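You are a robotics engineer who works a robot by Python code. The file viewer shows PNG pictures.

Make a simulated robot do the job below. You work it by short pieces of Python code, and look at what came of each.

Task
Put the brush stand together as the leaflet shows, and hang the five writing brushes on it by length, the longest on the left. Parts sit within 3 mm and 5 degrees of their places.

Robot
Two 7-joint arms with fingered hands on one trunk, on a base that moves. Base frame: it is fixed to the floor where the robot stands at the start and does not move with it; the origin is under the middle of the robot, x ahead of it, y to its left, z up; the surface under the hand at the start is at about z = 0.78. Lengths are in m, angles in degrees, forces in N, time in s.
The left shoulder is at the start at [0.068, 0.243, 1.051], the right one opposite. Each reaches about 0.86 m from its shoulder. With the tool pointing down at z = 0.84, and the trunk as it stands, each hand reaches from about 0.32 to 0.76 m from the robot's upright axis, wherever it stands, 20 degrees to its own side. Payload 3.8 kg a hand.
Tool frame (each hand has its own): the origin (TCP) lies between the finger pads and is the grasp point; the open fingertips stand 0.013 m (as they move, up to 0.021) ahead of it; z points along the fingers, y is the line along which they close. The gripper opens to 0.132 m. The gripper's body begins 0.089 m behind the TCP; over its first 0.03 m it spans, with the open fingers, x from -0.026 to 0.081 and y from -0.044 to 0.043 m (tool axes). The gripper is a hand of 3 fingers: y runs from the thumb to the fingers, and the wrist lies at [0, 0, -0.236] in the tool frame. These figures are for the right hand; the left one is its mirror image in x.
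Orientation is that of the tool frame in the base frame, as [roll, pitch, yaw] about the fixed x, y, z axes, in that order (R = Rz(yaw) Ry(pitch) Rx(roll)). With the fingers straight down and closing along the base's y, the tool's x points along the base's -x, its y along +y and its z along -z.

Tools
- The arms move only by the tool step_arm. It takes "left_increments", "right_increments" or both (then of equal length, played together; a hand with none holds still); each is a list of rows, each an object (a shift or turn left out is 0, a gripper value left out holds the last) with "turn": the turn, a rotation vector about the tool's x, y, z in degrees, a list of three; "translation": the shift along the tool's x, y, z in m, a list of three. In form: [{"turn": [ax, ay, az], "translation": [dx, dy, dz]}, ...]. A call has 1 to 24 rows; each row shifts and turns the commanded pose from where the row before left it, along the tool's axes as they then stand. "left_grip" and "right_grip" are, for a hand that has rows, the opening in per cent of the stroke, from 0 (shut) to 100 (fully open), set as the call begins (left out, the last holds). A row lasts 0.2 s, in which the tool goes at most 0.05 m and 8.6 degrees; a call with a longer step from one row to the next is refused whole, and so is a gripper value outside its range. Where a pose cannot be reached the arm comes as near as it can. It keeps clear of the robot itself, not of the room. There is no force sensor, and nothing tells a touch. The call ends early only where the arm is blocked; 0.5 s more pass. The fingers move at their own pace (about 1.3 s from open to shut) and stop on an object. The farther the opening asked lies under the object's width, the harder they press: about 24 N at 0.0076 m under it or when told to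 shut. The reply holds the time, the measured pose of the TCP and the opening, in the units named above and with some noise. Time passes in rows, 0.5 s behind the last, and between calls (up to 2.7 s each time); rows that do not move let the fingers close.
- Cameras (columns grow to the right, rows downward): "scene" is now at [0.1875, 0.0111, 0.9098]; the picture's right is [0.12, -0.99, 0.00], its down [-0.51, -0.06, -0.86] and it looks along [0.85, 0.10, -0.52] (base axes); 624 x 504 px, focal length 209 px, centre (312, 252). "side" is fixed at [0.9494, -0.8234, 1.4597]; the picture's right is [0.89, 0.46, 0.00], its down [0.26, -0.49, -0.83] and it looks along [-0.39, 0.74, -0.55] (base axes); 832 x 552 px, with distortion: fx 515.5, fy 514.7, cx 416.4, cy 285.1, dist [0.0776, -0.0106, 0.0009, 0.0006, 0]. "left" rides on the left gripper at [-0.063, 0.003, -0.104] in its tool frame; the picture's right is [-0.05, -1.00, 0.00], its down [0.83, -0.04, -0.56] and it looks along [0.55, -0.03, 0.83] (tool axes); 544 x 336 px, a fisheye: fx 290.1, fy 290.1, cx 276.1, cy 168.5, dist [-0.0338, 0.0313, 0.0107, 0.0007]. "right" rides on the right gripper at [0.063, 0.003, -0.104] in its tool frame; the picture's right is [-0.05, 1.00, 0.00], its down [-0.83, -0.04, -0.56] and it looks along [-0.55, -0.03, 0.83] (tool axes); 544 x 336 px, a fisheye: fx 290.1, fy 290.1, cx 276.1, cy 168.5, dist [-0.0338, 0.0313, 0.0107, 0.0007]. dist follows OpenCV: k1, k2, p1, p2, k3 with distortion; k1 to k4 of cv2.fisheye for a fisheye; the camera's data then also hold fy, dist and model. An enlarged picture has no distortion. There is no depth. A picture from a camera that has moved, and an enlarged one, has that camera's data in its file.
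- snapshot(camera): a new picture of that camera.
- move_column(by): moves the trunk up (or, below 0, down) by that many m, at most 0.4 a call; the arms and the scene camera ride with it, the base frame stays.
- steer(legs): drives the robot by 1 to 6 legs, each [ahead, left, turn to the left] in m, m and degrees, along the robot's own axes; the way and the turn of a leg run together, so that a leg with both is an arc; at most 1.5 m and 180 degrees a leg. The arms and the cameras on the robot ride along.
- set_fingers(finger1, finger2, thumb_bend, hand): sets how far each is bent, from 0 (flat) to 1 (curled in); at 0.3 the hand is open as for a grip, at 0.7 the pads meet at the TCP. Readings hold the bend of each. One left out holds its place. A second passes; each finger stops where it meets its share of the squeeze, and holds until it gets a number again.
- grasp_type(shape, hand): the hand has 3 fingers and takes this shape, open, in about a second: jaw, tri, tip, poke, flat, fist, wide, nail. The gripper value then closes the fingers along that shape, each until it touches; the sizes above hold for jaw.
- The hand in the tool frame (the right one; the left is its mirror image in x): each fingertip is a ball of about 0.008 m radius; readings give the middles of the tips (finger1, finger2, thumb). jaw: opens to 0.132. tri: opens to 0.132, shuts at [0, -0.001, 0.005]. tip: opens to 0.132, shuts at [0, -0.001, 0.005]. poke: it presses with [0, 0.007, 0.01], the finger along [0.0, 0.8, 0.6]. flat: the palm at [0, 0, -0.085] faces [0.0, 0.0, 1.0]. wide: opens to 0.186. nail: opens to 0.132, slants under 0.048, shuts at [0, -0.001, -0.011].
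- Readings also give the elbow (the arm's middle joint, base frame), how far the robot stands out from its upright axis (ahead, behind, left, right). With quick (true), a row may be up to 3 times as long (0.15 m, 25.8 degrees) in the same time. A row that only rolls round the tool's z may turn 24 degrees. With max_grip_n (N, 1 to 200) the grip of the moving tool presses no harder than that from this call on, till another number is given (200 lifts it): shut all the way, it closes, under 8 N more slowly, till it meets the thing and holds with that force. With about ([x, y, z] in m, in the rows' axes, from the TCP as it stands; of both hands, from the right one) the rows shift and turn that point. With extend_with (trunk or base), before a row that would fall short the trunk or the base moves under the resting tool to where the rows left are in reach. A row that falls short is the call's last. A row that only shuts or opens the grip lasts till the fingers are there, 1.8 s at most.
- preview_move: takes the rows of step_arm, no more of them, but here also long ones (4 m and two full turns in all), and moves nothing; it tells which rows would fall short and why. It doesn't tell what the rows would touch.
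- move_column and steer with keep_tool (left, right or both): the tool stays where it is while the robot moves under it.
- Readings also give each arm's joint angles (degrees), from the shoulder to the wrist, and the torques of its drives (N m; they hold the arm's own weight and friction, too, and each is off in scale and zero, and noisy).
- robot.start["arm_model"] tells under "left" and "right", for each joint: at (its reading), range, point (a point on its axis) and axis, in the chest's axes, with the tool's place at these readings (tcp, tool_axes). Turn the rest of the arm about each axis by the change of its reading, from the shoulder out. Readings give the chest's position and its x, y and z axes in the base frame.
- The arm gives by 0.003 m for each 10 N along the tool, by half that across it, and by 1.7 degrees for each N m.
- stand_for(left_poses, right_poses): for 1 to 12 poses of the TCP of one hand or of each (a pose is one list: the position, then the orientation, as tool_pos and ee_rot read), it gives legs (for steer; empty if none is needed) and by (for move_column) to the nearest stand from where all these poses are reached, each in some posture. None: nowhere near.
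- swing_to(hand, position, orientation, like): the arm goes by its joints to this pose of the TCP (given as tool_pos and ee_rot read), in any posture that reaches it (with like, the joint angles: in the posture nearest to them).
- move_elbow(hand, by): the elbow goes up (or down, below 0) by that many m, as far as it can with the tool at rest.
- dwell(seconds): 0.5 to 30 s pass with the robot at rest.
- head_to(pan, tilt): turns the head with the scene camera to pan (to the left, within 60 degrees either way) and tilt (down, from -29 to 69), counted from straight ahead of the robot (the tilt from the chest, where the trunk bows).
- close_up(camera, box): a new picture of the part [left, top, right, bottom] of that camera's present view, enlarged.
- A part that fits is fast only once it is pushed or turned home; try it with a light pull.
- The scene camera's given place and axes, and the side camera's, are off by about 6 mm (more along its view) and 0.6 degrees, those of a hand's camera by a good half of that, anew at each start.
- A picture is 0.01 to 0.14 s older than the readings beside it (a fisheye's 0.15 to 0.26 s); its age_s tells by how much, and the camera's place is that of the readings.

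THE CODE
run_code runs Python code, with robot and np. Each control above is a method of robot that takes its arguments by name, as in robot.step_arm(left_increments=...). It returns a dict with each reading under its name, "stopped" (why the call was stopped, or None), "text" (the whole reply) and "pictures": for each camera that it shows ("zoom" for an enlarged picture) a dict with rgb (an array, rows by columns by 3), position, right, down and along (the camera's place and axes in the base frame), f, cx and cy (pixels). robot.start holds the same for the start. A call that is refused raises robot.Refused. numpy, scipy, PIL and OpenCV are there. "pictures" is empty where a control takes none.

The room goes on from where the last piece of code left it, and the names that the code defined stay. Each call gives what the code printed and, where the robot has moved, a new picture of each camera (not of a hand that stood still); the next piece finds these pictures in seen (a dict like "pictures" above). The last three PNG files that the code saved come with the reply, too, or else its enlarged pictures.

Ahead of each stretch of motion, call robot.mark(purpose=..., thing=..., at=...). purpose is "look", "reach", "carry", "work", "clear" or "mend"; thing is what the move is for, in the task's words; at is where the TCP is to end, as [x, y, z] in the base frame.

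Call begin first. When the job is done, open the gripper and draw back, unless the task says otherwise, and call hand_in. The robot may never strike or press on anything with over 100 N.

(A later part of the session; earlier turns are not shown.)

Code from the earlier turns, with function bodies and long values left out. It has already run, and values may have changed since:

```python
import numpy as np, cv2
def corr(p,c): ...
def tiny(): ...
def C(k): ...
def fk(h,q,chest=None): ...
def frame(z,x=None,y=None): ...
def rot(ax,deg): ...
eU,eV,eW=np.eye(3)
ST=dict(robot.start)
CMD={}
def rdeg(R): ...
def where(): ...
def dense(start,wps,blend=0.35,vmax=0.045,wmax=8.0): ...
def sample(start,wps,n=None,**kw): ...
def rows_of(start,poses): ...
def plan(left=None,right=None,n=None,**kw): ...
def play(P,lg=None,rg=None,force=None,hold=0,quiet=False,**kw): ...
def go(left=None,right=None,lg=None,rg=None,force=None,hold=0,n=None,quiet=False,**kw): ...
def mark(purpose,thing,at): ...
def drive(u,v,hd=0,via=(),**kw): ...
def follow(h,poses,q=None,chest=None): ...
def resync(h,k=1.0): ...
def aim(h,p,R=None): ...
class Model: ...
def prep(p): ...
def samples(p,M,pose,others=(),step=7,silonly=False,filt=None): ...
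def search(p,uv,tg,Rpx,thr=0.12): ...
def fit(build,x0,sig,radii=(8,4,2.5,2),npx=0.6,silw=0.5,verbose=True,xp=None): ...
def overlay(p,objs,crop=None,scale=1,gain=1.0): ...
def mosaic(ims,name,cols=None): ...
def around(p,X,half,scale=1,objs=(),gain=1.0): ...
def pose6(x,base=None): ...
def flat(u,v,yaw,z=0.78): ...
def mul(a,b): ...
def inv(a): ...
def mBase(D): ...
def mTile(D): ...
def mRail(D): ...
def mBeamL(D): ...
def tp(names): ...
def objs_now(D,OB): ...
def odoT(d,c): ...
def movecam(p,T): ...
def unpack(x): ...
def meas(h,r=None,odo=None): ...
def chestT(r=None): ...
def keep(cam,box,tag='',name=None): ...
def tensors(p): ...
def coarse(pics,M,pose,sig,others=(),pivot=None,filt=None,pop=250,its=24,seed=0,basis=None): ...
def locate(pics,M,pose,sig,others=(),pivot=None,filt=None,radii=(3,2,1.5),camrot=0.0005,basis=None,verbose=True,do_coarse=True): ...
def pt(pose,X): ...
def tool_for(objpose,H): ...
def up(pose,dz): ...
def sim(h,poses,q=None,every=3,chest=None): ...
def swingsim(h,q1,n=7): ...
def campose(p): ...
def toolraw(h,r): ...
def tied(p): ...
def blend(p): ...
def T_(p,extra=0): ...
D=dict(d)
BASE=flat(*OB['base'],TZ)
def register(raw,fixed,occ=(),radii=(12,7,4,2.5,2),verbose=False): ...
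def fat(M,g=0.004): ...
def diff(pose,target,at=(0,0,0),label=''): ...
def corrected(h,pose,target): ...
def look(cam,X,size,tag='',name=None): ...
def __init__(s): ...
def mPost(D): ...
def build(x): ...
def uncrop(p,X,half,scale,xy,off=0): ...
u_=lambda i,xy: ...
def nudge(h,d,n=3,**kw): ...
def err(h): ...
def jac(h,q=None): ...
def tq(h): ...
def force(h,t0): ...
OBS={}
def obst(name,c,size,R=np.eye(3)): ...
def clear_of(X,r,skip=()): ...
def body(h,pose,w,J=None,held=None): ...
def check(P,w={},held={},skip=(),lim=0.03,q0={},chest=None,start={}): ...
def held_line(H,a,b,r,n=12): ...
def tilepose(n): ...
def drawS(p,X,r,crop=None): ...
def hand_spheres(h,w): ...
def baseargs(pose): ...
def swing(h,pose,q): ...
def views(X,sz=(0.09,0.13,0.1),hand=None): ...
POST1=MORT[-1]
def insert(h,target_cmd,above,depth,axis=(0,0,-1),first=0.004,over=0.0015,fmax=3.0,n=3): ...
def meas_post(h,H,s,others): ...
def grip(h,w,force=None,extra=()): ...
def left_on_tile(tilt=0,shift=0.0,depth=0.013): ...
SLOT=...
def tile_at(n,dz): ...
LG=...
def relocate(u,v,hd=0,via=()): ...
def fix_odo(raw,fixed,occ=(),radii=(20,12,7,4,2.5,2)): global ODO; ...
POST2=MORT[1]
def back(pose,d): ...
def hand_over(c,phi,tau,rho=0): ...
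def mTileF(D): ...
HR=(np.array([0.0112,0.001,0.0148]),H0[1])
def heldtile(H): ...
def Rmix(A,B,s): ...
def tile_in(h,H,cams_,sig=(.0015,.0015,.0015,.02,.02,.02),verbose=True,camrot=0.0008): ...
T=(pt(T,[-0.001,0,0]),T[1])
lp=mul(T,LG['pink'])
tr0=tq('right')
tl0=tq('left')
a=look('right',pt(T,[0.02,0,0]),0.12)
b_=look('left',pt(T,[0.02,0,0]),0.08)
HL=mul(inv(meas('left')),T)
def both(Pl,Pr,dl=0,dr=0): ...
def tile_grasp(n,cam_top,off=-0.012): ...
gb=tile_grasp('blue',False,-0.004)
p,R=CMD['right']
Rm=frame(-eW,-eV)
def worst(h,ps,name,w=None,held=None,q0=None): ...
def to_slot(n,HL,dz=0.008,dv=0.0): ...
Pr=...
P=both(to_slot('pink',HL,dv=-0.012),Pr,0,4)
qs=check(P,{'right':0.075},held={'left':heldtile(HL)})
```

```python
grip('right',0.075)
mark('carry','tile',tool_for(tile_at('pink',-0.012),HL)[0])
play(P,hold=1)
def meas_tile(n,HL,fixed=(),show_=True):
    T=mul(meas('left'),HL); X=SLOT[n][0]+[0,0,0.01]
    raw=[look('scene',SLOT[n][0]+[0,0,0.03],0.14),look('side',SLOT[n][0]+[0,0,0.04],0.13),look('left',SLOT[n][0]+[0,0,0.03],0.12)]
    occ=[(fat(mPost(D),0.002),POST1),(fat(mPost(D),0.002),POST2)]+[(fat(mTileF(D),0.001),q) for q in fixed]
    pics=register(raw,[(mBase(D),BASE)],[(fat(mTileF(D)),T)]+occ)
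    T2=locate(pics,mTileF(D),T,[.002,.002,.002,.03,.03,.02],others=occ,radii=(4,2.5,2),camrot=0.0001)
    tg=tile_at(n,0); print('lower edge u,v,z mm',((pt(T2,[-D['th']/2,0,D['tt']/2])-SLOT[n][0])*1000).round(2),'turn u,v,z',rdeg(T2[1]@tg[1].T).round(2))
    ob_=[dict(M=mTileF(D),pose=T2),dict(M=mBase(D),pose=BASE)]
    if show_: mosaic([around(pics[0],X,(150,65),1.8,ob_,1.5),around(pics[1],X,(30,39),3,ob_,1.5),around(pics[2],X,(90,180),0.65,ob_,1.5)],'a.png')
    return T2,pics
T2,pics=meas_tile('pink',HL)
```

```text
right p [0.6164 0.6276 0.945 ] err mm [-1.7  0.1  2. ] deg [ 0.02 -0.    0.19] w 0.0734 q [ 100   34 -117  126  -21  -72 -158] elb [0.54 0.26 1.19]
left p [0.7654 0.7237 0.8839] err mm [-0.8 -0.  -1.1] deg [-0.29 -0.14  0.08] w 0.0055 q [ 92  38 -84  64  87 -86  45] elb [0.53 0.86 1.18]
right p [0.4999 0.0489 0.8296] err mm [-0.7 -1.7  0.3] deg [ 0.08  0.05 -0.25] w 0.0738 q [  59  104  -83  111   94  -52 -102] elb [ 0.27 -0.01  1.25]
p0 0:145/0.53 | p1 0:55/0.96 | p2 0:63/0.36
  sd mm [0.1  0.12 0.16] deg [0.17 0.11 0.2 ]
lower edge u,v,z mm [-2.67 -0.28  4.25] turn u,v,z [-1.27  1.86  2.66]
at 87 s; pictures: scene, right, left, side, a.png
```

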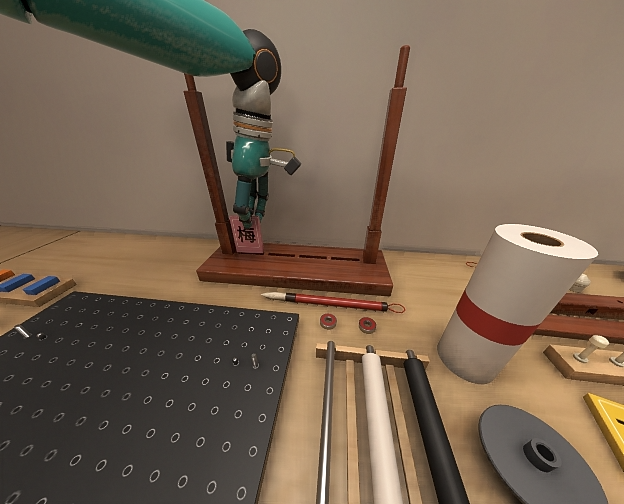

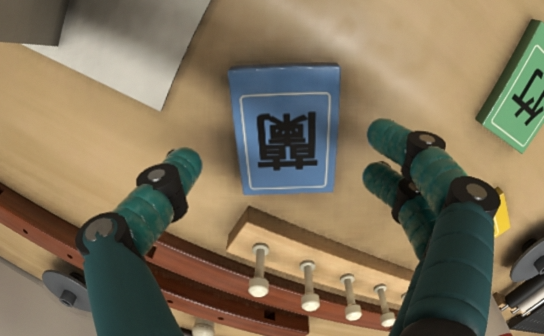

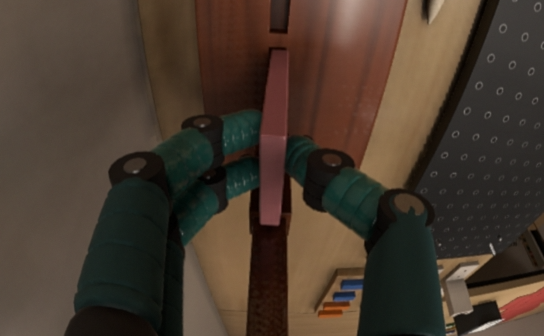

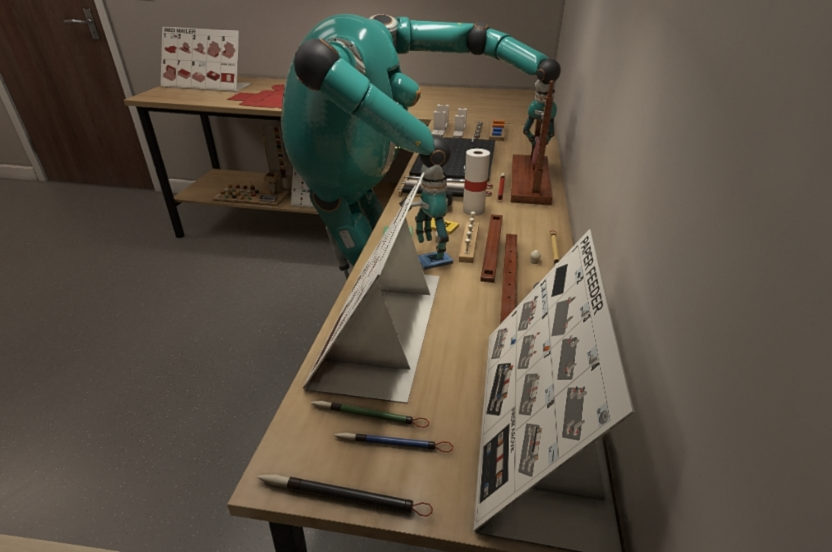

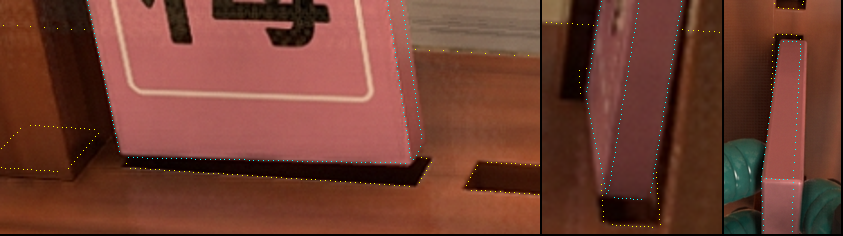

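```python
occ=[dict(M=fat(mPost(D),0.002),pose=POST1,occ=True),dict(M=fat(mPost(D),0.002),pose=POST2,occ=True)]
D['tb']=0.0008
def mTileF(D): return Model().box([0,0,D['tt']/2],[D['th'],D['tw'],D['tt']],bev=D['tb'])
tk=['tt','tw','th','tb']; T3=(T2[0]+[0.001,0,0],rot(eW,-1.0)@T2[1])
def build(x):
    d=dict(D); d.update(zip(tk,x[6:10]))
    return [corr(p,x[10+6*k:16+6*k]) for k,p in enumerate(pics)],[dict(M=mTileF(d),pose=pose6(x[:6],T3)),dict(M=mBase(D),pose=BASE)]+occ
xs,sds=fit(build,np.r_[np.zeros(6),0.009,0.0575,0.0805,0.0008,np.zeros(18)],np.r_[[.002]*3+[.03]*3,.001,.001,.001,.0004,([.001]*3+[.002]*3)*3],radii=(10,7,5,3,2))
print(xs[6:10]); pc_,ob_=build(xs); T3=ob_[0]['pose']
print(((pt(T3,[-xs[8]/2,0,D['tt']/2*0+xs[6]/2])-SLOT['pink'][0])*1000).round(2),rdeg(T3[1]@tile_at('pink',0)[1].T).round(2))
X=SLOT['pink'][0]+[0,0,0.01]
mosaic([overlay(pc_[2],ob_,[170,0,370,544],1,1.6),around(pc_[1],X+[0,0,0.035],(45,90),3,ob_,1.6),around(pc_[0],X+[0,0,0.03],(160,180),1.5,ob_,1.3)],'a.png')
```

```text
p0 0:159/0.18 1:190/0.26 | p1 0:51/0.29 1:116/0.20 | p2 0:113/0.23 1:90/0.67
[0.0103 0.058  0.0811 0.0008]
[-2.65 -0.88  4.83] [-1.29  1.75  0.9 ]
at 87 s; pictures: a.png
```

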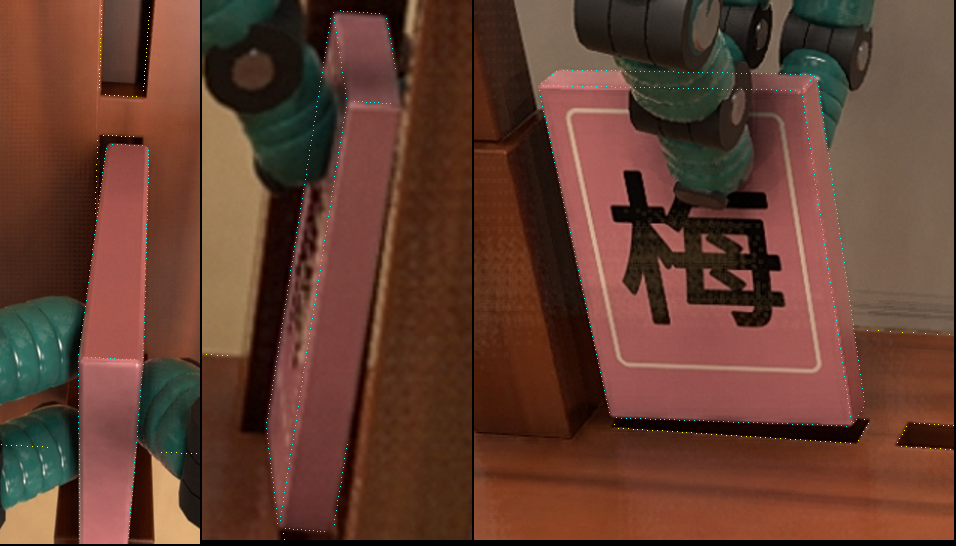

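```python
tk=['tt','tw','th','sw','sl']; T4=T3
def build(x):
    d=dict(D); d.update(zip(tk,x[6:11]))
    return [corr(p,x[11+6*k:17+6*k]) for k,p in enumerate(pics)],[dict(M=mTileF(d),pose=pose6(x[:6],T4)),dict(M=mBase(d),pose=BASE)]+occ
xs,sds=fit(build,np.r_[np.zeros(6),0.0101,0.058,0.081,0.011,0.059,xs[10:]],np.r_[[.002]*3+[.03]*3,[.001]*5,([.001]*3+[.002]*3)*3],radii=(5,3,2,2),xp=np.r_[np.zeros(6),0.010,0.058,0.081,0.011,0.059,np.zeros(18)])
print(dict(zip(tk,(xs[6:11]*1000).round(2)))); D.update(zip(tk,xs[6:11])); pc_,ob_=build(xs); T3=ob_[0]['pose']
def edge_report(n,T):
    a=(pt(T,[-D['th']/2,0,D['tt']/2])-SLOT[n][0])*1000; b=rdeg(T[1]@tile_at(n,0)[1].T); print('lower edge u,v,z mm',a.round(2),'turn u,v,z',b.round(2)); return a,b
edge_report('pink',T3)
def meas_tile(n,HL,fixed=(),show_=True,big=False):
    T=mul(meas('left'),HL); X=SLOT[n][0]+[0,0,0.005]
    raw=[look('scene',SLOT[n][0]+[0,0,0.03],0.14),look('side',SLOT[n][0]+[0,0,0.04],0.13),look('left',SLOT[n][0]+[0,-0.01,0.03],0.12)]
    occ=[(fat(mPost(D),0.002),POST1),(fat(mPost(D),0.002),POST2)]+[(fat(mTileF(D),0.001),q) for q in fixed]
    pics=register(raw,[(mBase(D),BASE)],[(fat(mTileF(D)),T)]+occ)
    T0=coarse(pics,mTileF(D),T,np.array([.002,.002,.002,.025,.025,.02])*(1 if big else 0.5),occ)
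    def build(x): return [corr(p,x[6+6*k:12+6*k]) for k,p in enumerate(pics)],[dict(M=mTileF(D),pose=pose6(x[:6],T0)),dict(M=mBase(D),pose=BASE)]+[dict(M=m,pose=q,occ=True) for m,q in occ]
    xs,_=fit(build,np.zeros(24),np.r_[[.002]*3+[.03]*3,([.0008]*3+[.002]*3)*3],radii=(7,5,3,2,2)); pics,ob_=build(xs); T2=ob_[0]['pose']; edge_report(n,T2)
    Xn=SLOT[n][0]+[0,-0.029,0.002]
    if show_: mosaic([around(pics[0],X,(150,45),2.2,ob_[:2] if show_==2 else [],1.5),around(pics[1],Xn,(22,20),5,[],1.6),around(pics[2],Xn,(50,50),2,ob_[:2] if show_==2 else [],1.6)],'a.png')
    return T2
HL=mul(inv(meas('left')),T3)
go(left=[corrected('left',T3,tile_at('pink',0.002))],n=3,hold=1)
T2=meas_tile('pink',HL)
```

```text
p0 0:160/0.18 1:190/0.32 | p1 0:52/0.38 1:116/0.18 | p2 0:113/0.24 1:89/0.25
{'tt': np.float64(10.24), 'tw': np.float64(58.06), 'th': np.float64(81.08), 'sw': np.float64(9.81), 'sl': np.float64(59.14)}
lower edge u,v,z mm [-2.73 -1.03  4.99] turn u,v,z [-1.28  1.74  0.82]
left p [0.7643 0.7246 0.8793] err mm [-2.2  1.5 -2.5] deg [-0.08  0.03  0.37] w 0.0055 q [ 92  38 -85  65  85 -85  47] elb [0.53 0.86 1.18]
p0 0:147/0.26 1:184/0.32 | p1 0:48/0.54 1:116/0.20 | p2 0:96/0.43 1:93/0.37
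lower edge u,v,z mm [-1.36  0.6   1.55] turn u,v,z [0.32 0.11 0.14]
at 88 s; pictures: scene, left, side, a.png
```

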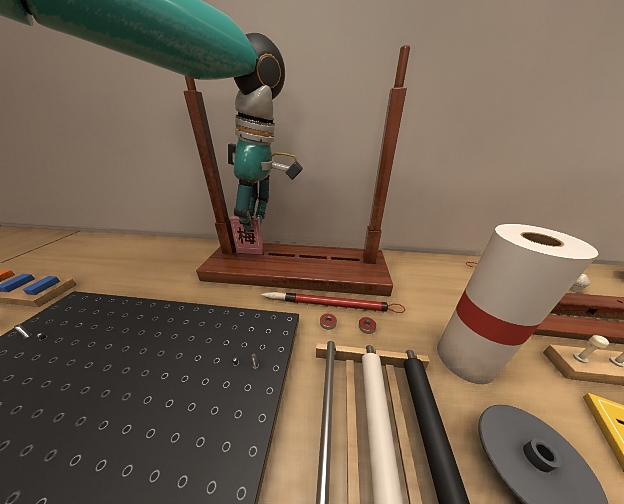

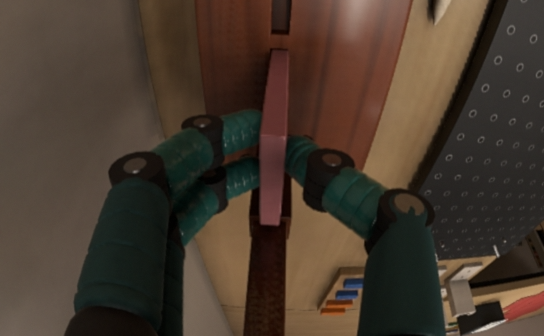

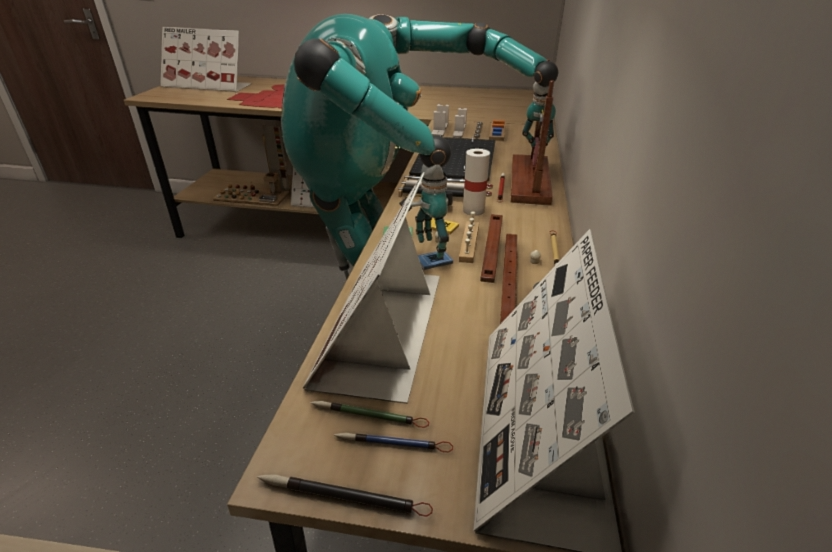

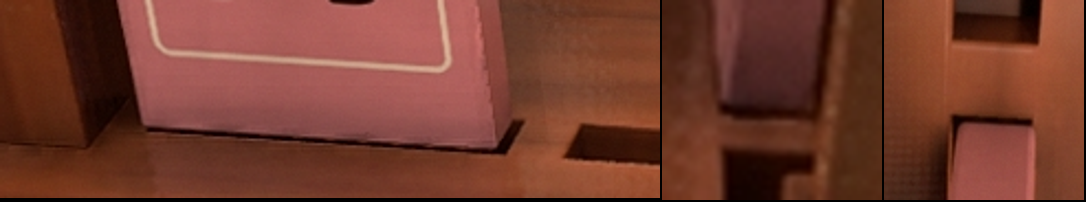

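```python
nudge('left',[0.0005,-0.0009,0.0],1,hold=1)
T2=meas_tile('pink',HL)
```

```text
left p [0.7672 0.7223 0.8812] err mm [ 0.1  0.1 -0.6] deg [-0.18  0.03  0.27] w 0.0055 q [ 92  38 -85  65  85 -85  47] elb [0.53 0.86 1.17]
p0 0:152/0.26 1:188/0.29 | p1 0:47/0.55 1:116/0.20 | p2 0:101/0.23 1:99/0.24
lower edge u,v,z mm [-0.97 -0.45  1.94] turn u,v,z [0.21 0.24 0.22]
at 88 s; pictures: scene, side, a.png
```

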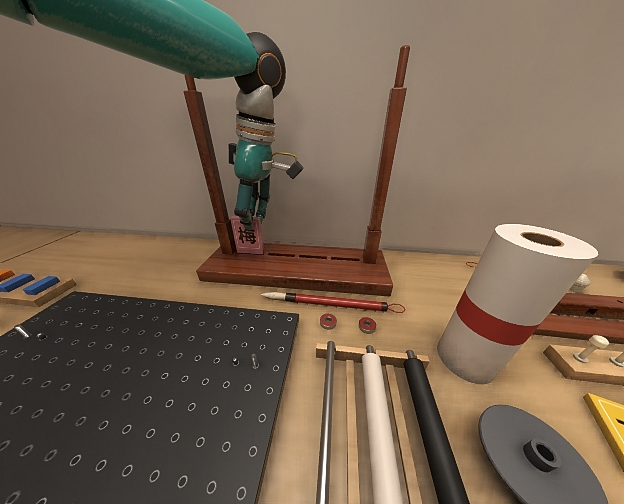

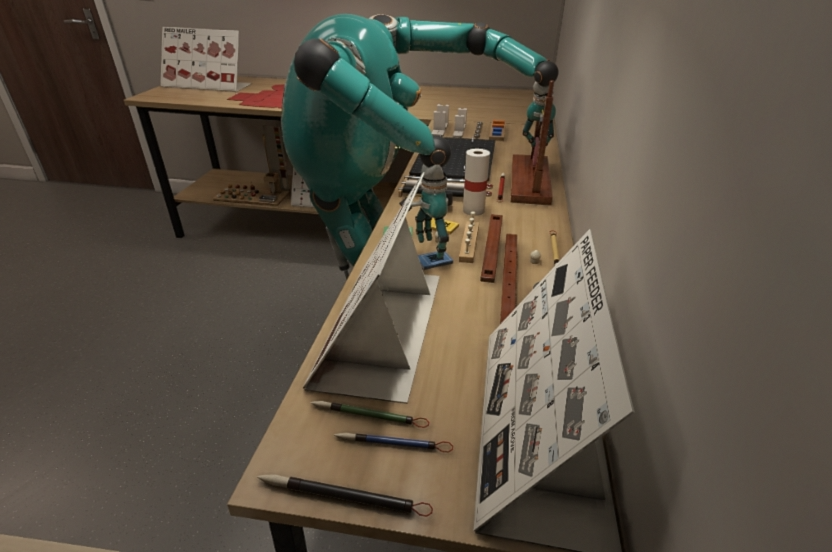

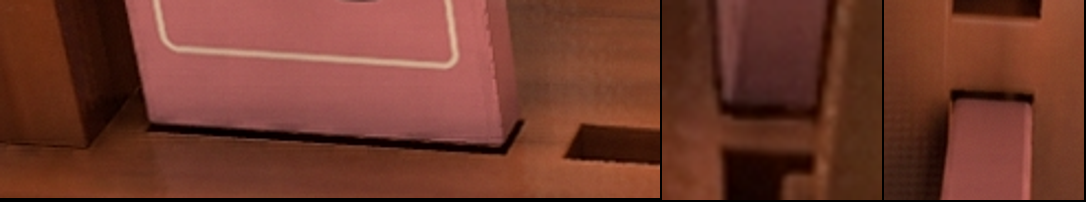

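```python
mark('work','tile',tool_for(tile_at('pink',-0.011),HL)[0])
def sink(h,steps,fmax=3.0,axis=(0,0,-1)):
    t0=tq(h); ax=np.array(axis,float); tot=0
    for s in steps:
        nudge(h,ax*s,2,quiet=True); tot+=s; f=force(h,t0); print('down',round(tot*1000,1),'force',f)
        if f@ax>fmax: break
    return tot,f
sink('left',[0.005,0.007,0.002,0.002,0.002])
T2=meas_tile('pink',HL)
```

```text
down 5.0 force [-0.3  0.3  0.9]
down 12.0 force [ 0.1 -0.5 -3.3]
p0 0:115/0.34 1:164/0.37 | p1 0:35/0.65 1:114/0.22 | p2 0:94/0.32 1:94/0.38
lower edge u,v,z mm [-1.06 -0.79 -9.04] turn u,v,z [0.01 0.11 0.1 ]
at 90 s; pictures: scene, left, side, a.png
```

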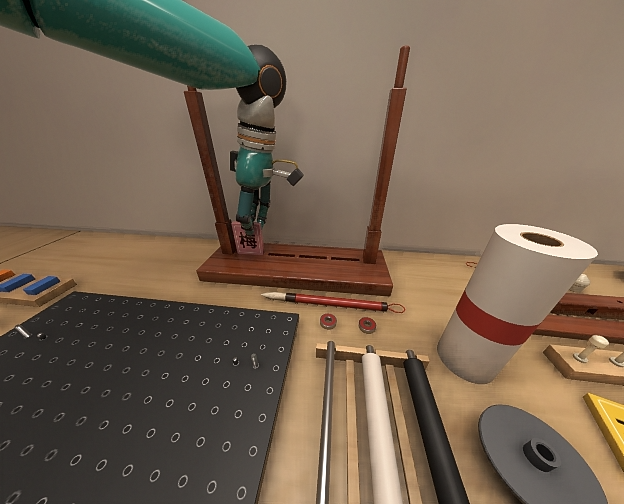

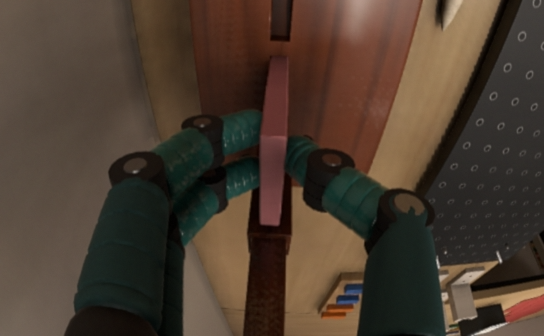

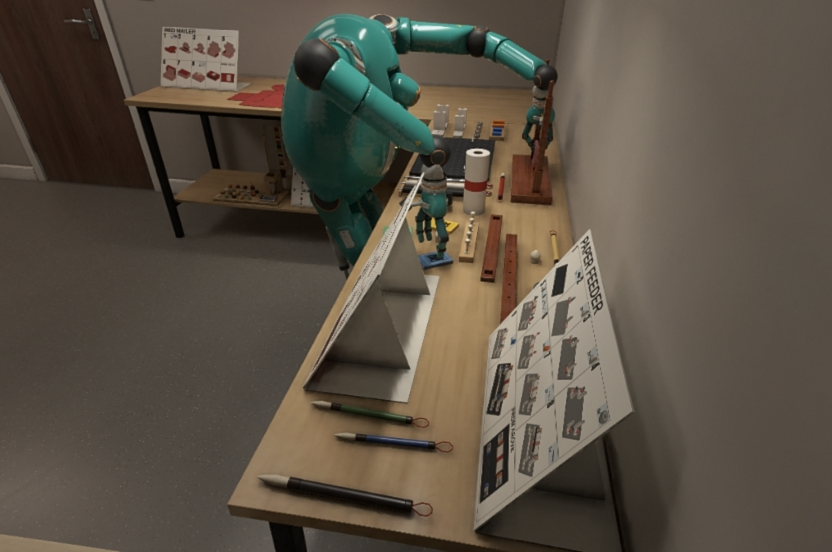

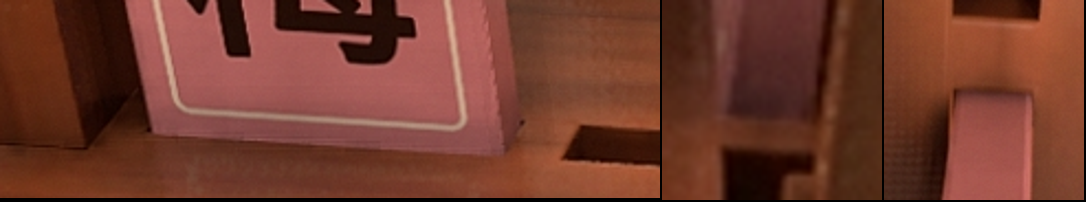

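```python
SEAT={'pink':T2}
TILT={'blue':0,'yellow':12,'green':38}
def HOf(n): return hand_over((0.62,0.63,0.95),48,20,12-TILT[n])
def fine_tile(n):
    p=T_(look('right',tilepose(n)[0],0.13)); t=locate([p],mTile(D),tilepose(n),[.002,.002,1e-5,1e-5,1e-5,.01],do_coarse=False,radii=(8,5,3,2),verbose=False); diff(t,tilepose(n),label=n)
    return (0.5*(t[0]+tilepose(n)[0]),t[1])
def left_to_wait(n):
    p,R=CMD['left']; lw=back(mul(HOf(n),LG[n]),0.055)
    return sample(CMD['left'],[(p-R[:,2]*0.035,R,0.6),(p-R[:,2]*0.06+[-0.05,0,0.04],Rmix(R,lw[1],0.3)),lw])
def pick_pose(t,off): return pt(t,[off,0,0.0143]),frame(-eW,-t[1][:,0])
tb=fine_tile('blue'); gb=pick_pose(tb,-0.004)
mark('clear','tile',back(mul(HOf('blue'),LG['blue']),0.055)[0])
grip('left',0.03)
P=both(left_to_wait('blue'),sample(CMD['right'],[(gb[0],gb[1],0.15)])); check(P,{'left':0.03})
mark('reach','tile',gb[0]); t0=tq('right')
play(P,rg=0.07); print(force('right',t0))
grip('right',0.0,force=18,extra=[0,0])
HR=mul(inv(gb),tb); rp=tool_for(HOf('blue'),HR); p,R=CMD['right']
P=plan(right=[(p+[0,0,0.02],R,0.3),(p+[0.02,0.04,0.14],R),([0.60,0.33,1.03],Rmix(R,rp[1],0.45)),([0.64,0.53,0.99],Rmix(R,rp[1],0.8)),(rp[0],rp[1],0.9)])
check(P,held={'right':heldtile(HR)}); tiny()
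```

```text
blue off mm [-1.82  1.5  -0.  ] deg [ 0.    0.   -0.09]
left p [0.7643 0.7224 0.8687] err mm [-2.7  0.2 -1.1] deg [-0.18  0.13  0.29] w 0.0307 q [ 91  37 -85  65  84 -84  47] elb [0.53 0.86 1.17]
left 10 rows; ik err 0.0 q end [ 91.  66. -67. 105. 113. -75. 108.] J5 85.0 113.0 J6 -91.0 -75.0 J7 47.0 108.0 {'post2': (25, 3)}
right 10 rows; ik err 0.0 q end [  56.  101.  -84.  109.   90.  -49. -100.] J5 90.0 93.0 J6 -52.0 -49.0 J7 -101.0 -100.0 {'table': (0, 6), 'leaf1': (14, 0)}
left p [0.6218 0.6627 1.0297] err mm [-1.7  1.8 -1.5] deg [ 0.06 -0.09 -0.06] w 0.0308 q [ 91  66 -68 105 113 -75 108] elb [0.46 0.99 1.23]
right p [0.5013 0.0509 0.7946] err mm [1.8 0.1 0.5] deg [0.12 0.19 0.24] w 0.0693 q [  60  100  -90  108   91  -48 -101] elb [ 0.29 -0.01  1.23]
[-0.1 -0.   0.6]
right p [0.5015 0.0506 0.7946] err mm [ 2.  -0.2  0.5] deg [0.03 0.14 0.24] w 0.0527 q [  60  100  -90  108   91  -48 -101] elb [ 0.29 -0.01  1.23]
right 19 rows; ik err 0.0 q end [ 57.  42. -69. 129.  -1. -51. -37.] J5 -1.0 100.0 J6 -67.0 -49.0 J7 -101.0 -37.0 {'table': (2, 0), 'roll': (16, 15), 'roll2': (18, 12), 'leaf1': (18, 1), 'pegs': (8, 2)}
  arms apart 30 17
at 95 s; pictures: scene, right, left, side
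```

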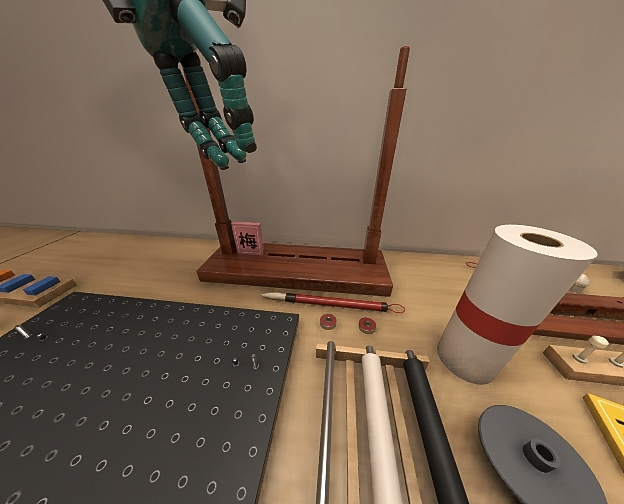

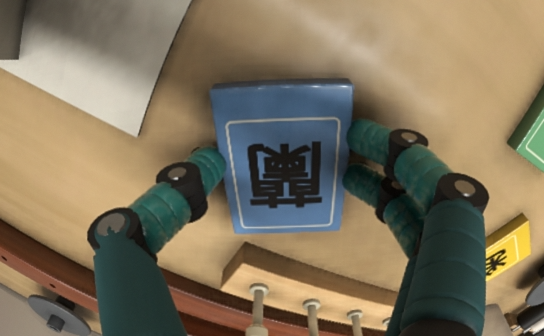

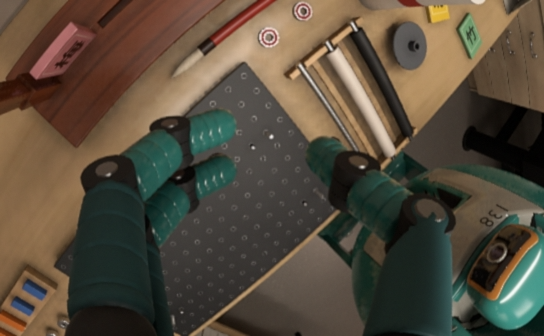

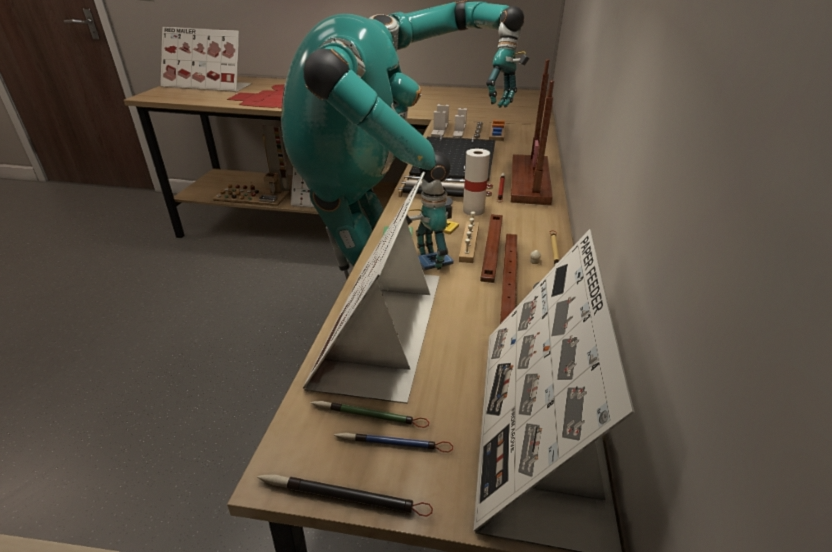

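```python
def carry_tile(n,HR,via):
    rp=tool_for(HOf(n),HR); p,R=CMD['right']
    wp=[(p+[0,0,0.02],R,0.3),(p+[0,0,0.09],R)]+[(x,Rmix(R,rp[1],s)) for x,s in via]+[(rp[0],rp[1],0.8)]
    P=plan(right=wp); check(P,held={'right':heldtile(HR)}); return P
def take_tile(n,HR):
    T=mul(meas('right'),HR); T2,pics=tile_in('right',HR,['right','scene','side','left'],verbose=False)
    assert np.linalg.norm(T2[0]-T[0])<0.006 and ST['right_gripper_width']>0.05
    T=(0.5*(T[0]+T2[0]),T[1]); lp=mul(T,LG[n]); mark('reach','tile',lp[0])
    go(left=[(lp[0],lp[1],0.45)]); tl0=tq('left')
    grip('left',0.0,force=22,extra=[0,0]); print(force('left',tl0),ST['left_fingertips'])
    a=look('right',pt(T,[0.02,0,0]),0.12); b_=look('left',pt(T,[0.02,0,0]),0.08)
    mosaic([overlay(T_(p),[],None,0.45,1.2) for p in (a,b_)],'a.png')
    return mul(inv(CMD['left']),T)
P=carry_tile('blue',HR,[([0.535,0.17,1.0],0.12),([0.60,0.35,1.05],0.45),([0.645,0.54,1.01],0.78)])
mark('carry','tile',P['right'][-1][0]); play(P)
HL=take_tile('blue',HR)
```

```text
right 20 rows; ik err 0.0 q end [ 58.  42. -70. 129.  -1. -51. -36.] J5 -1.0 103.0 J6 -68.0 -49.0 J7 -103.0 -36.0 {'table': (2, 0), 'leaf1': (8, 2), 'pegs': (14, 0)}
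  arms apart 23 17
right p [0.6112 0.6189 0.949 ] err mm [ 0.4  0.4 -2.2] deg [-0.37  0.2   0.13] w 0.0522 q [ 59  43 -71 129  -1 -51 -35] elb [0.45 0.15 1.03]
 off mm [-0.07  1.78 -0.52] deg [2.37 0.61 0.15]
left p [0.6191 0.642  0.9767] err mm [-0.5  1.  -1.2] deg [ 0.05  0.   -0.08] w 0.0308 q [ 87  62 -71 107 108 -69 110] elb [0.47 0.98 1.21]
left p [0.6191 0.6422 0.9772] err mm [-0.6  1.3 -0.7] deg [ 0.01 -0.21 -0.06] w 0.0057 q [ 88  63 -71 107 108 -69 110] elb [0.47 0.98 1.21]
[-0.3 -0.4 -0.7] [[-0.0122, 0.0099, 0.0049], [0.0122, 0.0088, 0.0045], [0.0, -0.0125, 0.0047]]
at 103 s; pictures: scene, right, left, side, a.png
```

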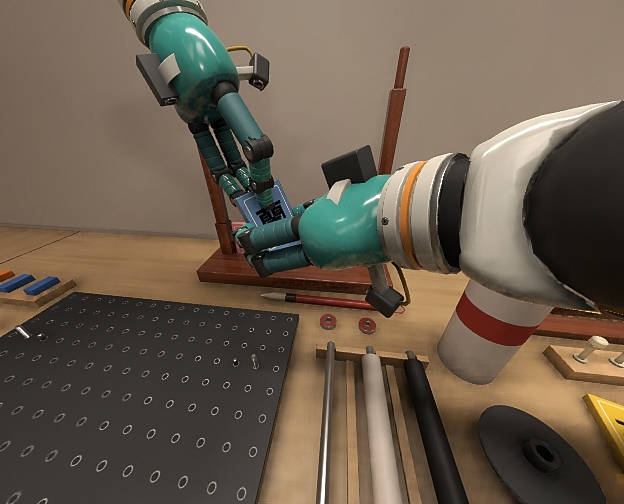

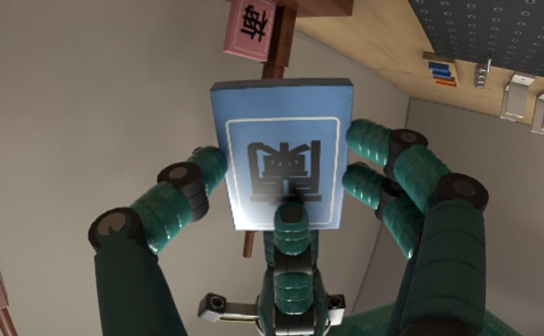

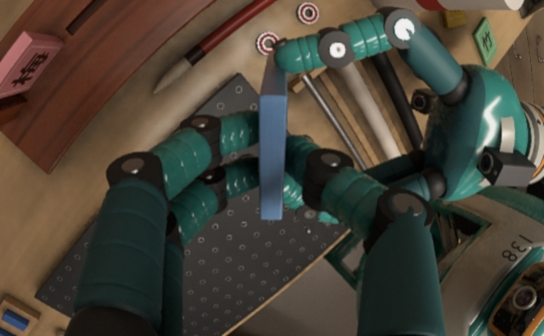

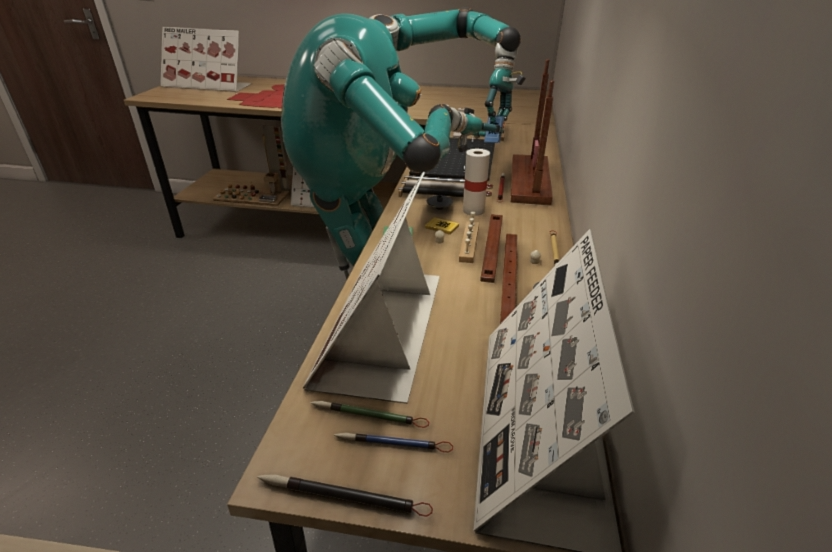

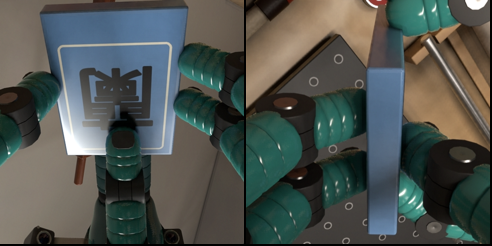

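```python
obst('finA',[0.503,0.161,0.797],[0.024,0.024,0.035]); obst('finB',[0.757,0.093,0.797],[0.024,0.024,0.035]); obst('disc',[0.475,0.385,0.80],[0.07,0.07,0.04])
def obst_tile(n): obst(n,SLOT[n][0]+[0,0,0.036],[0.01,0.058,0.072])
obst_tile('pink')
def right_to_tile(n,off,via):
    g=pick_pose(tilepose(n),off); p,R=CMD['right']
    return sample(CMD['right'],[(x,Rmix(R,g[1],s)) for x,s in via]+[(g[0]+[0,0,0.12],g[1]),up(g,0.035)]),g
Pr,gy=right_to_tile('yellow',-0.010,[([0.63,0.55,1.01],0.25),([0.57,0.38,1.05],0.65),([0.49,0.26,1.0],0.95)])
P=both(to_slot('blue',HL,dv=-0.005),Pr,0,3)
qs=check(P,{'right':0.075},held={'left':heldtile(HL)}); check({'right':[gy]},{'right':0.07},q0=qs); sim('right',Pr,every=4)
```

```text
left 20 rows; ik err 0.0 q end [ 92.  35. -81.  61.  93. -80.  45.] J5 93.0 108.0 J6 -83.0 -70.0 J7 45.0 107.0 {'base': (5, 13), 'pink': (7, 12)}
right 20 rows; ik err 0.0 q end [ 44.  82. -54. 132.  72. -77.  -8.] J5 -2.0 97.0 J6 -90.0 -51.0 J7 -35.0 -8.0 {'finA': (28, 19)}
  arms apart 10 0
right 1 rows; ik err 0.0 q end [ 42.  79. -57. 129.  67. -75.  -9.] J5 67.0 67.0 J6 -75.0 -75.0 J7 -9.0 -9.0 {'table': (0, 0), 'finA': (19, 0)}
r [0.614 0.608 0.96 ] [ 60.  44. -69. 131.   3. -55. -34.] 0.0 0.0 elb [0.46 0.15 1.04]
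r [0.615 0.509 1.02 ] [ 72.  54. -55. 140.  43. -80. -21.] 0.0 0.0 elb [0.48 0.12 1.12]
r [0.566 0.379 1.042] [ 73.  73. -41. 141.  80. -90. -11.] 0.0 0.0 elb [0.42 0.06 1.19]
r [0.491 0.259 0.983] [ 59.  94. -41. 140.  97. -86. -10.] 0.0 0.0 elb [0.32 0.   1.23]
r [0.492 0.249 0.829] [ 44.  82. -54. 132.  72. -77.  -8.] 0.0 0.0 elb [0.33 0.01 1.14]
at 103 s; pictures: none, as the robot has not moved
```

```python
def goal_tile(n,dz): t=tile_at(n,dz); return t[0]+[-0.0010,-0.0005,0],t[1]
grip('right',0.075)
mark('carry','tile',tool_for(tile_at('blue',-0.009),HL)[0])
play(P,hold=1)
T2=meas_tile('blue',mul(inv(meas('left')),mul(CMD['left'],HL)),[SEAT['pink']],big=True,show_=False)
go(left=[corrected('left',T2,goal_tile('blue',0.002))],n=2,hold=1,quiet=True)
HL=mul(inv(CMD['left']),goal_tile('blue',0.002))
def HLm(): return mul(inv(meas('left')),mul(CMD['left'],HL))
T2=meas_tile('blue',HLm(),[SEAT['pink']])
```

```text
right p [0.611  0.6175 0.9483] err mm [ 0.3 -1.  -2.9] deg [ 0.1   0.04 -0.15] w 0.0745 q [ 58  43 -71 129  -2 -50 -35] elb [0.45 0.15 1.03]
left p [0.7644 0.6645 0.8848] err mm [-3.1 -0.4 -1.6] deg [-0.2  -0.    0.17] w 0.0057 q [ 91  36 -80  62  92 -80  45] elb [0.53 0.85 1.17]
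right p [0.4941 0.2511 0.8271] err mm [ 2.4  2.2 -2. ] deg [-0.03 -0.09  0.16] w 0.0746 q [ 44  81 -54 132  71 -77  -8] elb [0.33 0.01 1.14]
p0 0:159/0.29 1:168/0.26 | p1 0:41/1.09 1:137/0.22 | p2 0:79/0.31 1:83/0.33
lower edge u,v,z mm [-2.41 -2.1   6.99] turn u,v,z [-0.34  1.36  1.77]
p0 0:145/0.40 1:167/0.21 | p1 0:35/0.86 1:135/0.22 | p2 0:77/0.27 1:82/0.44
lower edge u,v,z mm [-1.66 -0.79  3.24] turn u,v,z [ 0.37 -0.08 -0.01]
at 109 s; pictures: scene, right, left, side, a.png
```

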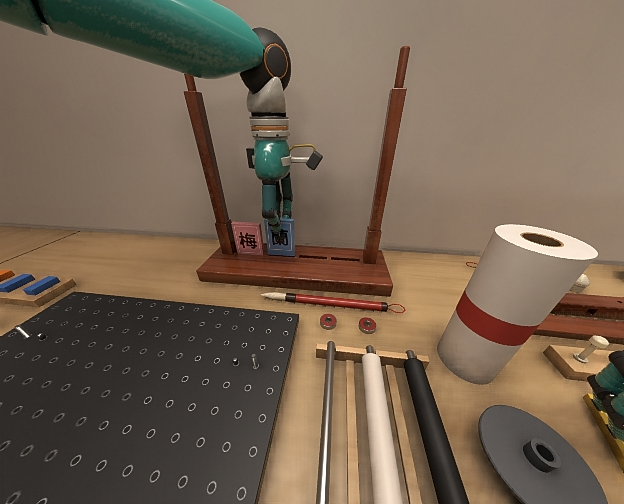

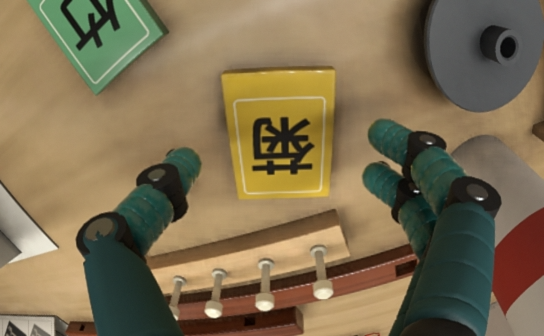

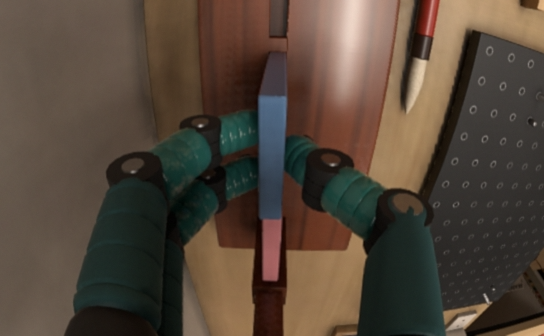

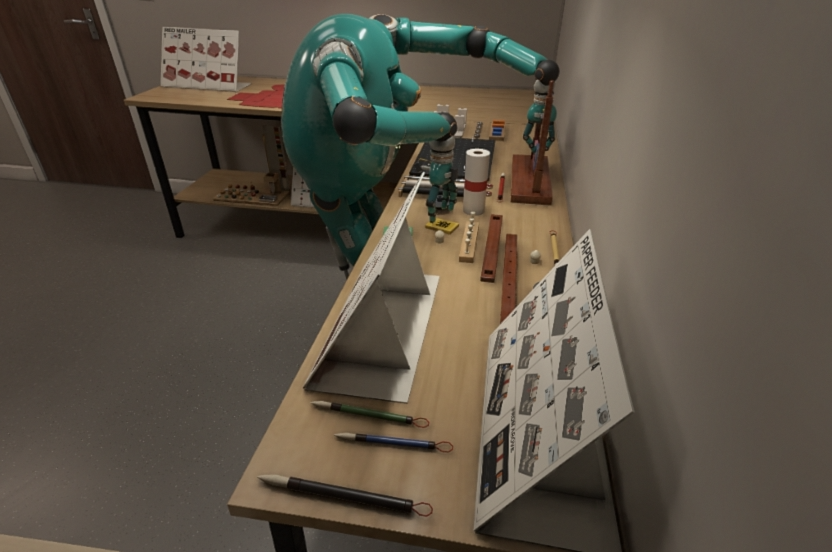

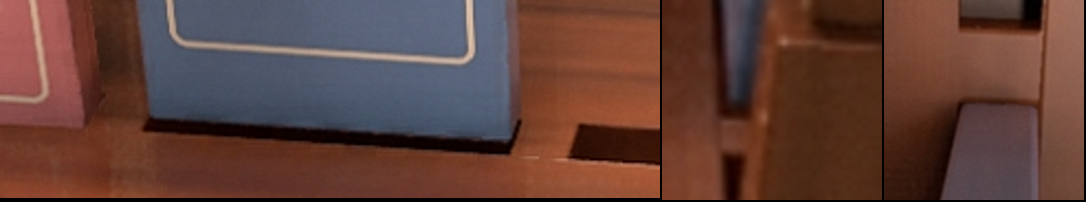

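```python
def seat_tile(n,d,z):
    mark('work','tile',CMD['left'][0]-[0,0,z+0.009]); t0=tq('left'); p,R=CMD['left']; d=np.array([d[0],d[1],0])*0.001
    go(left=[(p+d-[0,0,max(z-0.002,0)],R,0.05),(p+d-[0,0,z+0.003],R,0.08)],blend=0.1,quiet=True); f=force('left',t0); print('3 mm in: force',f)
    if f[2]<-2.5: print('ON RIM'); return False
    nudge('left',[0,0,-0.0072],2,quiet=True); print('home: force',force('left',t0)); return True
ok=seat_tile('blue',(0.4,0.6),0.0032)
T2=meas_tile('blue',HLm(),[SEAT['pink']])
```

```text
3 mm in: force [-0.3  0.1  0.6]
home: force [ 0.  -1.3 -3.7]
p0 0:115/0.32 1:141/0.27 | p1 0:24/0.61 1:135/0.18 | p2 0:59/0.24 1:88/0.34
lower edge u,v,z mm [ -1.51   0.89 -12.96] turn u,v,z [ 0.27  0.66 -0.02]
at 111 s; pictures: scene, left, side, a.png
```

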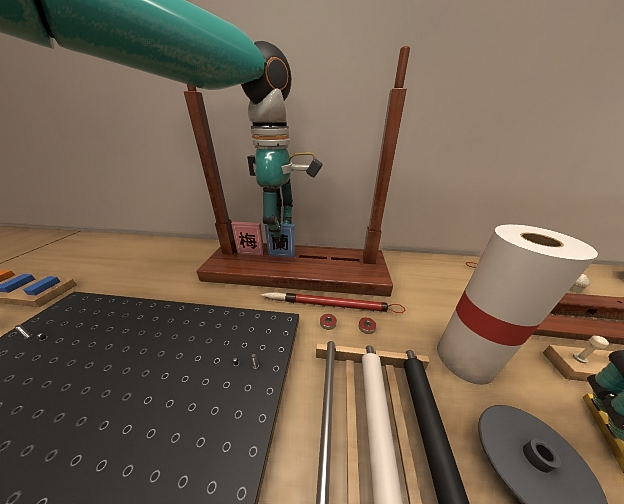

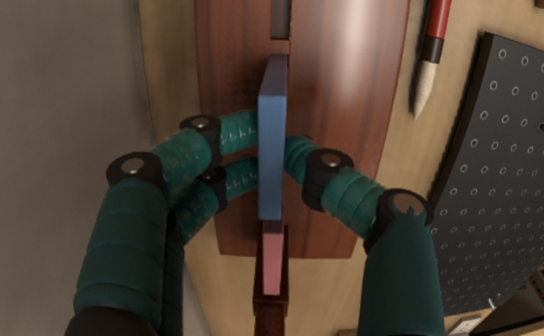

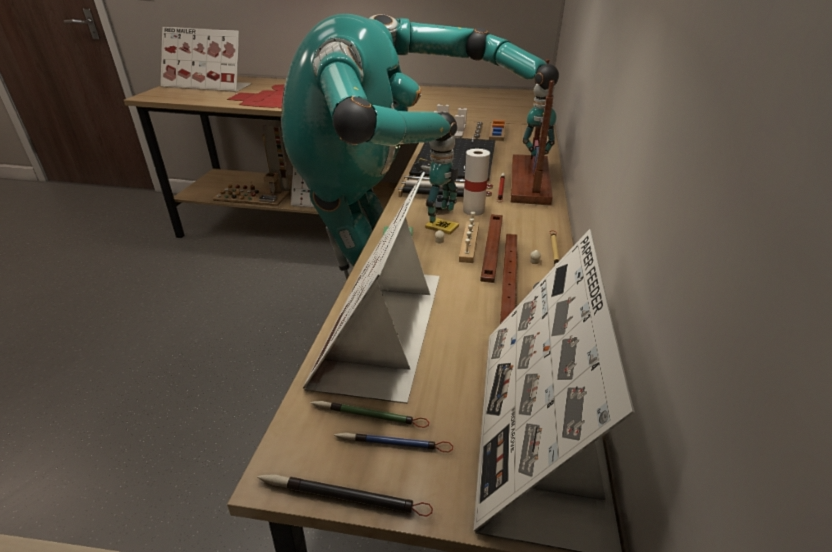

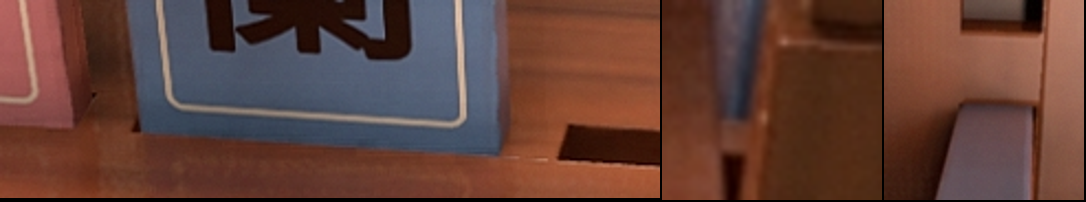

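```python
SEAT={n:goal_tile(n,-0.009) for n in SLOT}; obst_tile('blue')
def next_tile(n,off,via):
    t=fine_tile(n); g=pick_pose(t,off)
    mark('clear','tile',back(mul(HOf(n),LG[n]),0.055)[0]); grip('left',0.03)
    P=both(left_to_wait(n),sample(CMD['right'],[(g[0],g[1],0.15)])); check(P,{'left':0.03})
    mark('reach','tile',g[0]); t0=tq('right'); play(P,rg=0.07,quiet=True); print(force('right',t0))
    grip('right',0.0,force=18,extra=[0,0]); assert 0.05<ST['right_gripper_width']<0.058
    HR=mul(inv(g),t); return HR,carry_tile(n,HR,via)
HR,P=next_tile('yellow',-0.010,[([0.495,0.26,1.0],0.08),([0.57,0.38,1.055],0.4),([0.635,0.54,1.01],0.78)])
mark('carry','tile',P['right'][-1][0]); play(P)
HL=take_tile('yellow',HR)
Pr,gg=right_to_tile('green',-0.010,[([0.63,0.55,1.01],0.25),([0.56,0.37,1.05],0.6),([0.43,0.21,0.99],0.95)])
P=both(to_slot('yellow',HL,dv=0.0),Pr,0,3)
qs=check(P,{'right':0.075},held={'left':heldtile(HL)}); check({'right':[gg]},{'right':0.07},q0=qs); sim('right',Pr,every=4)
```

```text
yellow off mm [-2.75  1.52 -0.  ] deg [ 0.    0.   -0.21]
left p [0.7667 0.6664 0.8656] err mm [-0.9 -0.2 -2.5] deg [0.14 0.05 0.24] w 0.0296 q [ 90  35 -81  63  90 -78  45] elb [0.53 0.85 1.16]
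left 10 rows; ik err 0.0 q end [ 92.  65. -68. 104. 113. -75. 108.] J5 90.0 113.0 J6 -85.0 -75.0 J7 44.0 108.0 {'pink': (23, 0), 'blue': (7, 0)}
right 10 rows; ik err 0.0 q end [ 41.  79. -57. 129.  66. -75.  -8.] J5 66.0 71.0 J6 -77.0 -75.0 J7 -8.0 -8.0 {'table': (0, 6), 'finA': (20, 6)}
[-0.2 -0.1  1.4]
right p [0.4926 0.2501 0.7948] err mm [ 1.9 -0.   0.7] deg [-0.03 -0.09  0.37] w 0.052 q [ 41  79 -56 129  66 -75  -9] elb [0.33 0.01 1.12]
right 18 rows; ik err 0.0 q end [ 53.  41. -66. 129.  -0. -50. -29.] J5 -0.0 97.0 J6 -85.0 -50.0 J7 -29.0 -8.0 {'table': (2, 0), 'pegs': (16, 0), 'finA': (26, 0)}
  arms apart 17 15
right p [0.6101 0.6179 0.9449] err mm [ 1.4  0.4 -0.6] deg [-0.18 -0.21  0.33] w 0.0131 q [ 52  41 -66 128   0 -50 -30] elb [0.43 0.15 1.  ]
 off mm [-1.14 -1.67 -2.51] deg [-0.23  1.21 -0.93]
Traceback (most recent call last):
  File "code81", line 11, in <module>
    HL=take_tile('yellow',HR)
  File "code77", line 7, in take_tile
    assert np.linalg.norm(T2[0]-T[0])<0.006 and ST['right_gripper_width']>0.05
           ^^^^^^^^^^^^^^^^^^^^^^^^^^^^^^^^^^^^^^^^^^^^^^^^^^^^^^^^^^^^^^^^^^^
AssertionError
at 121 s; pictures: scene, right, left, side
```

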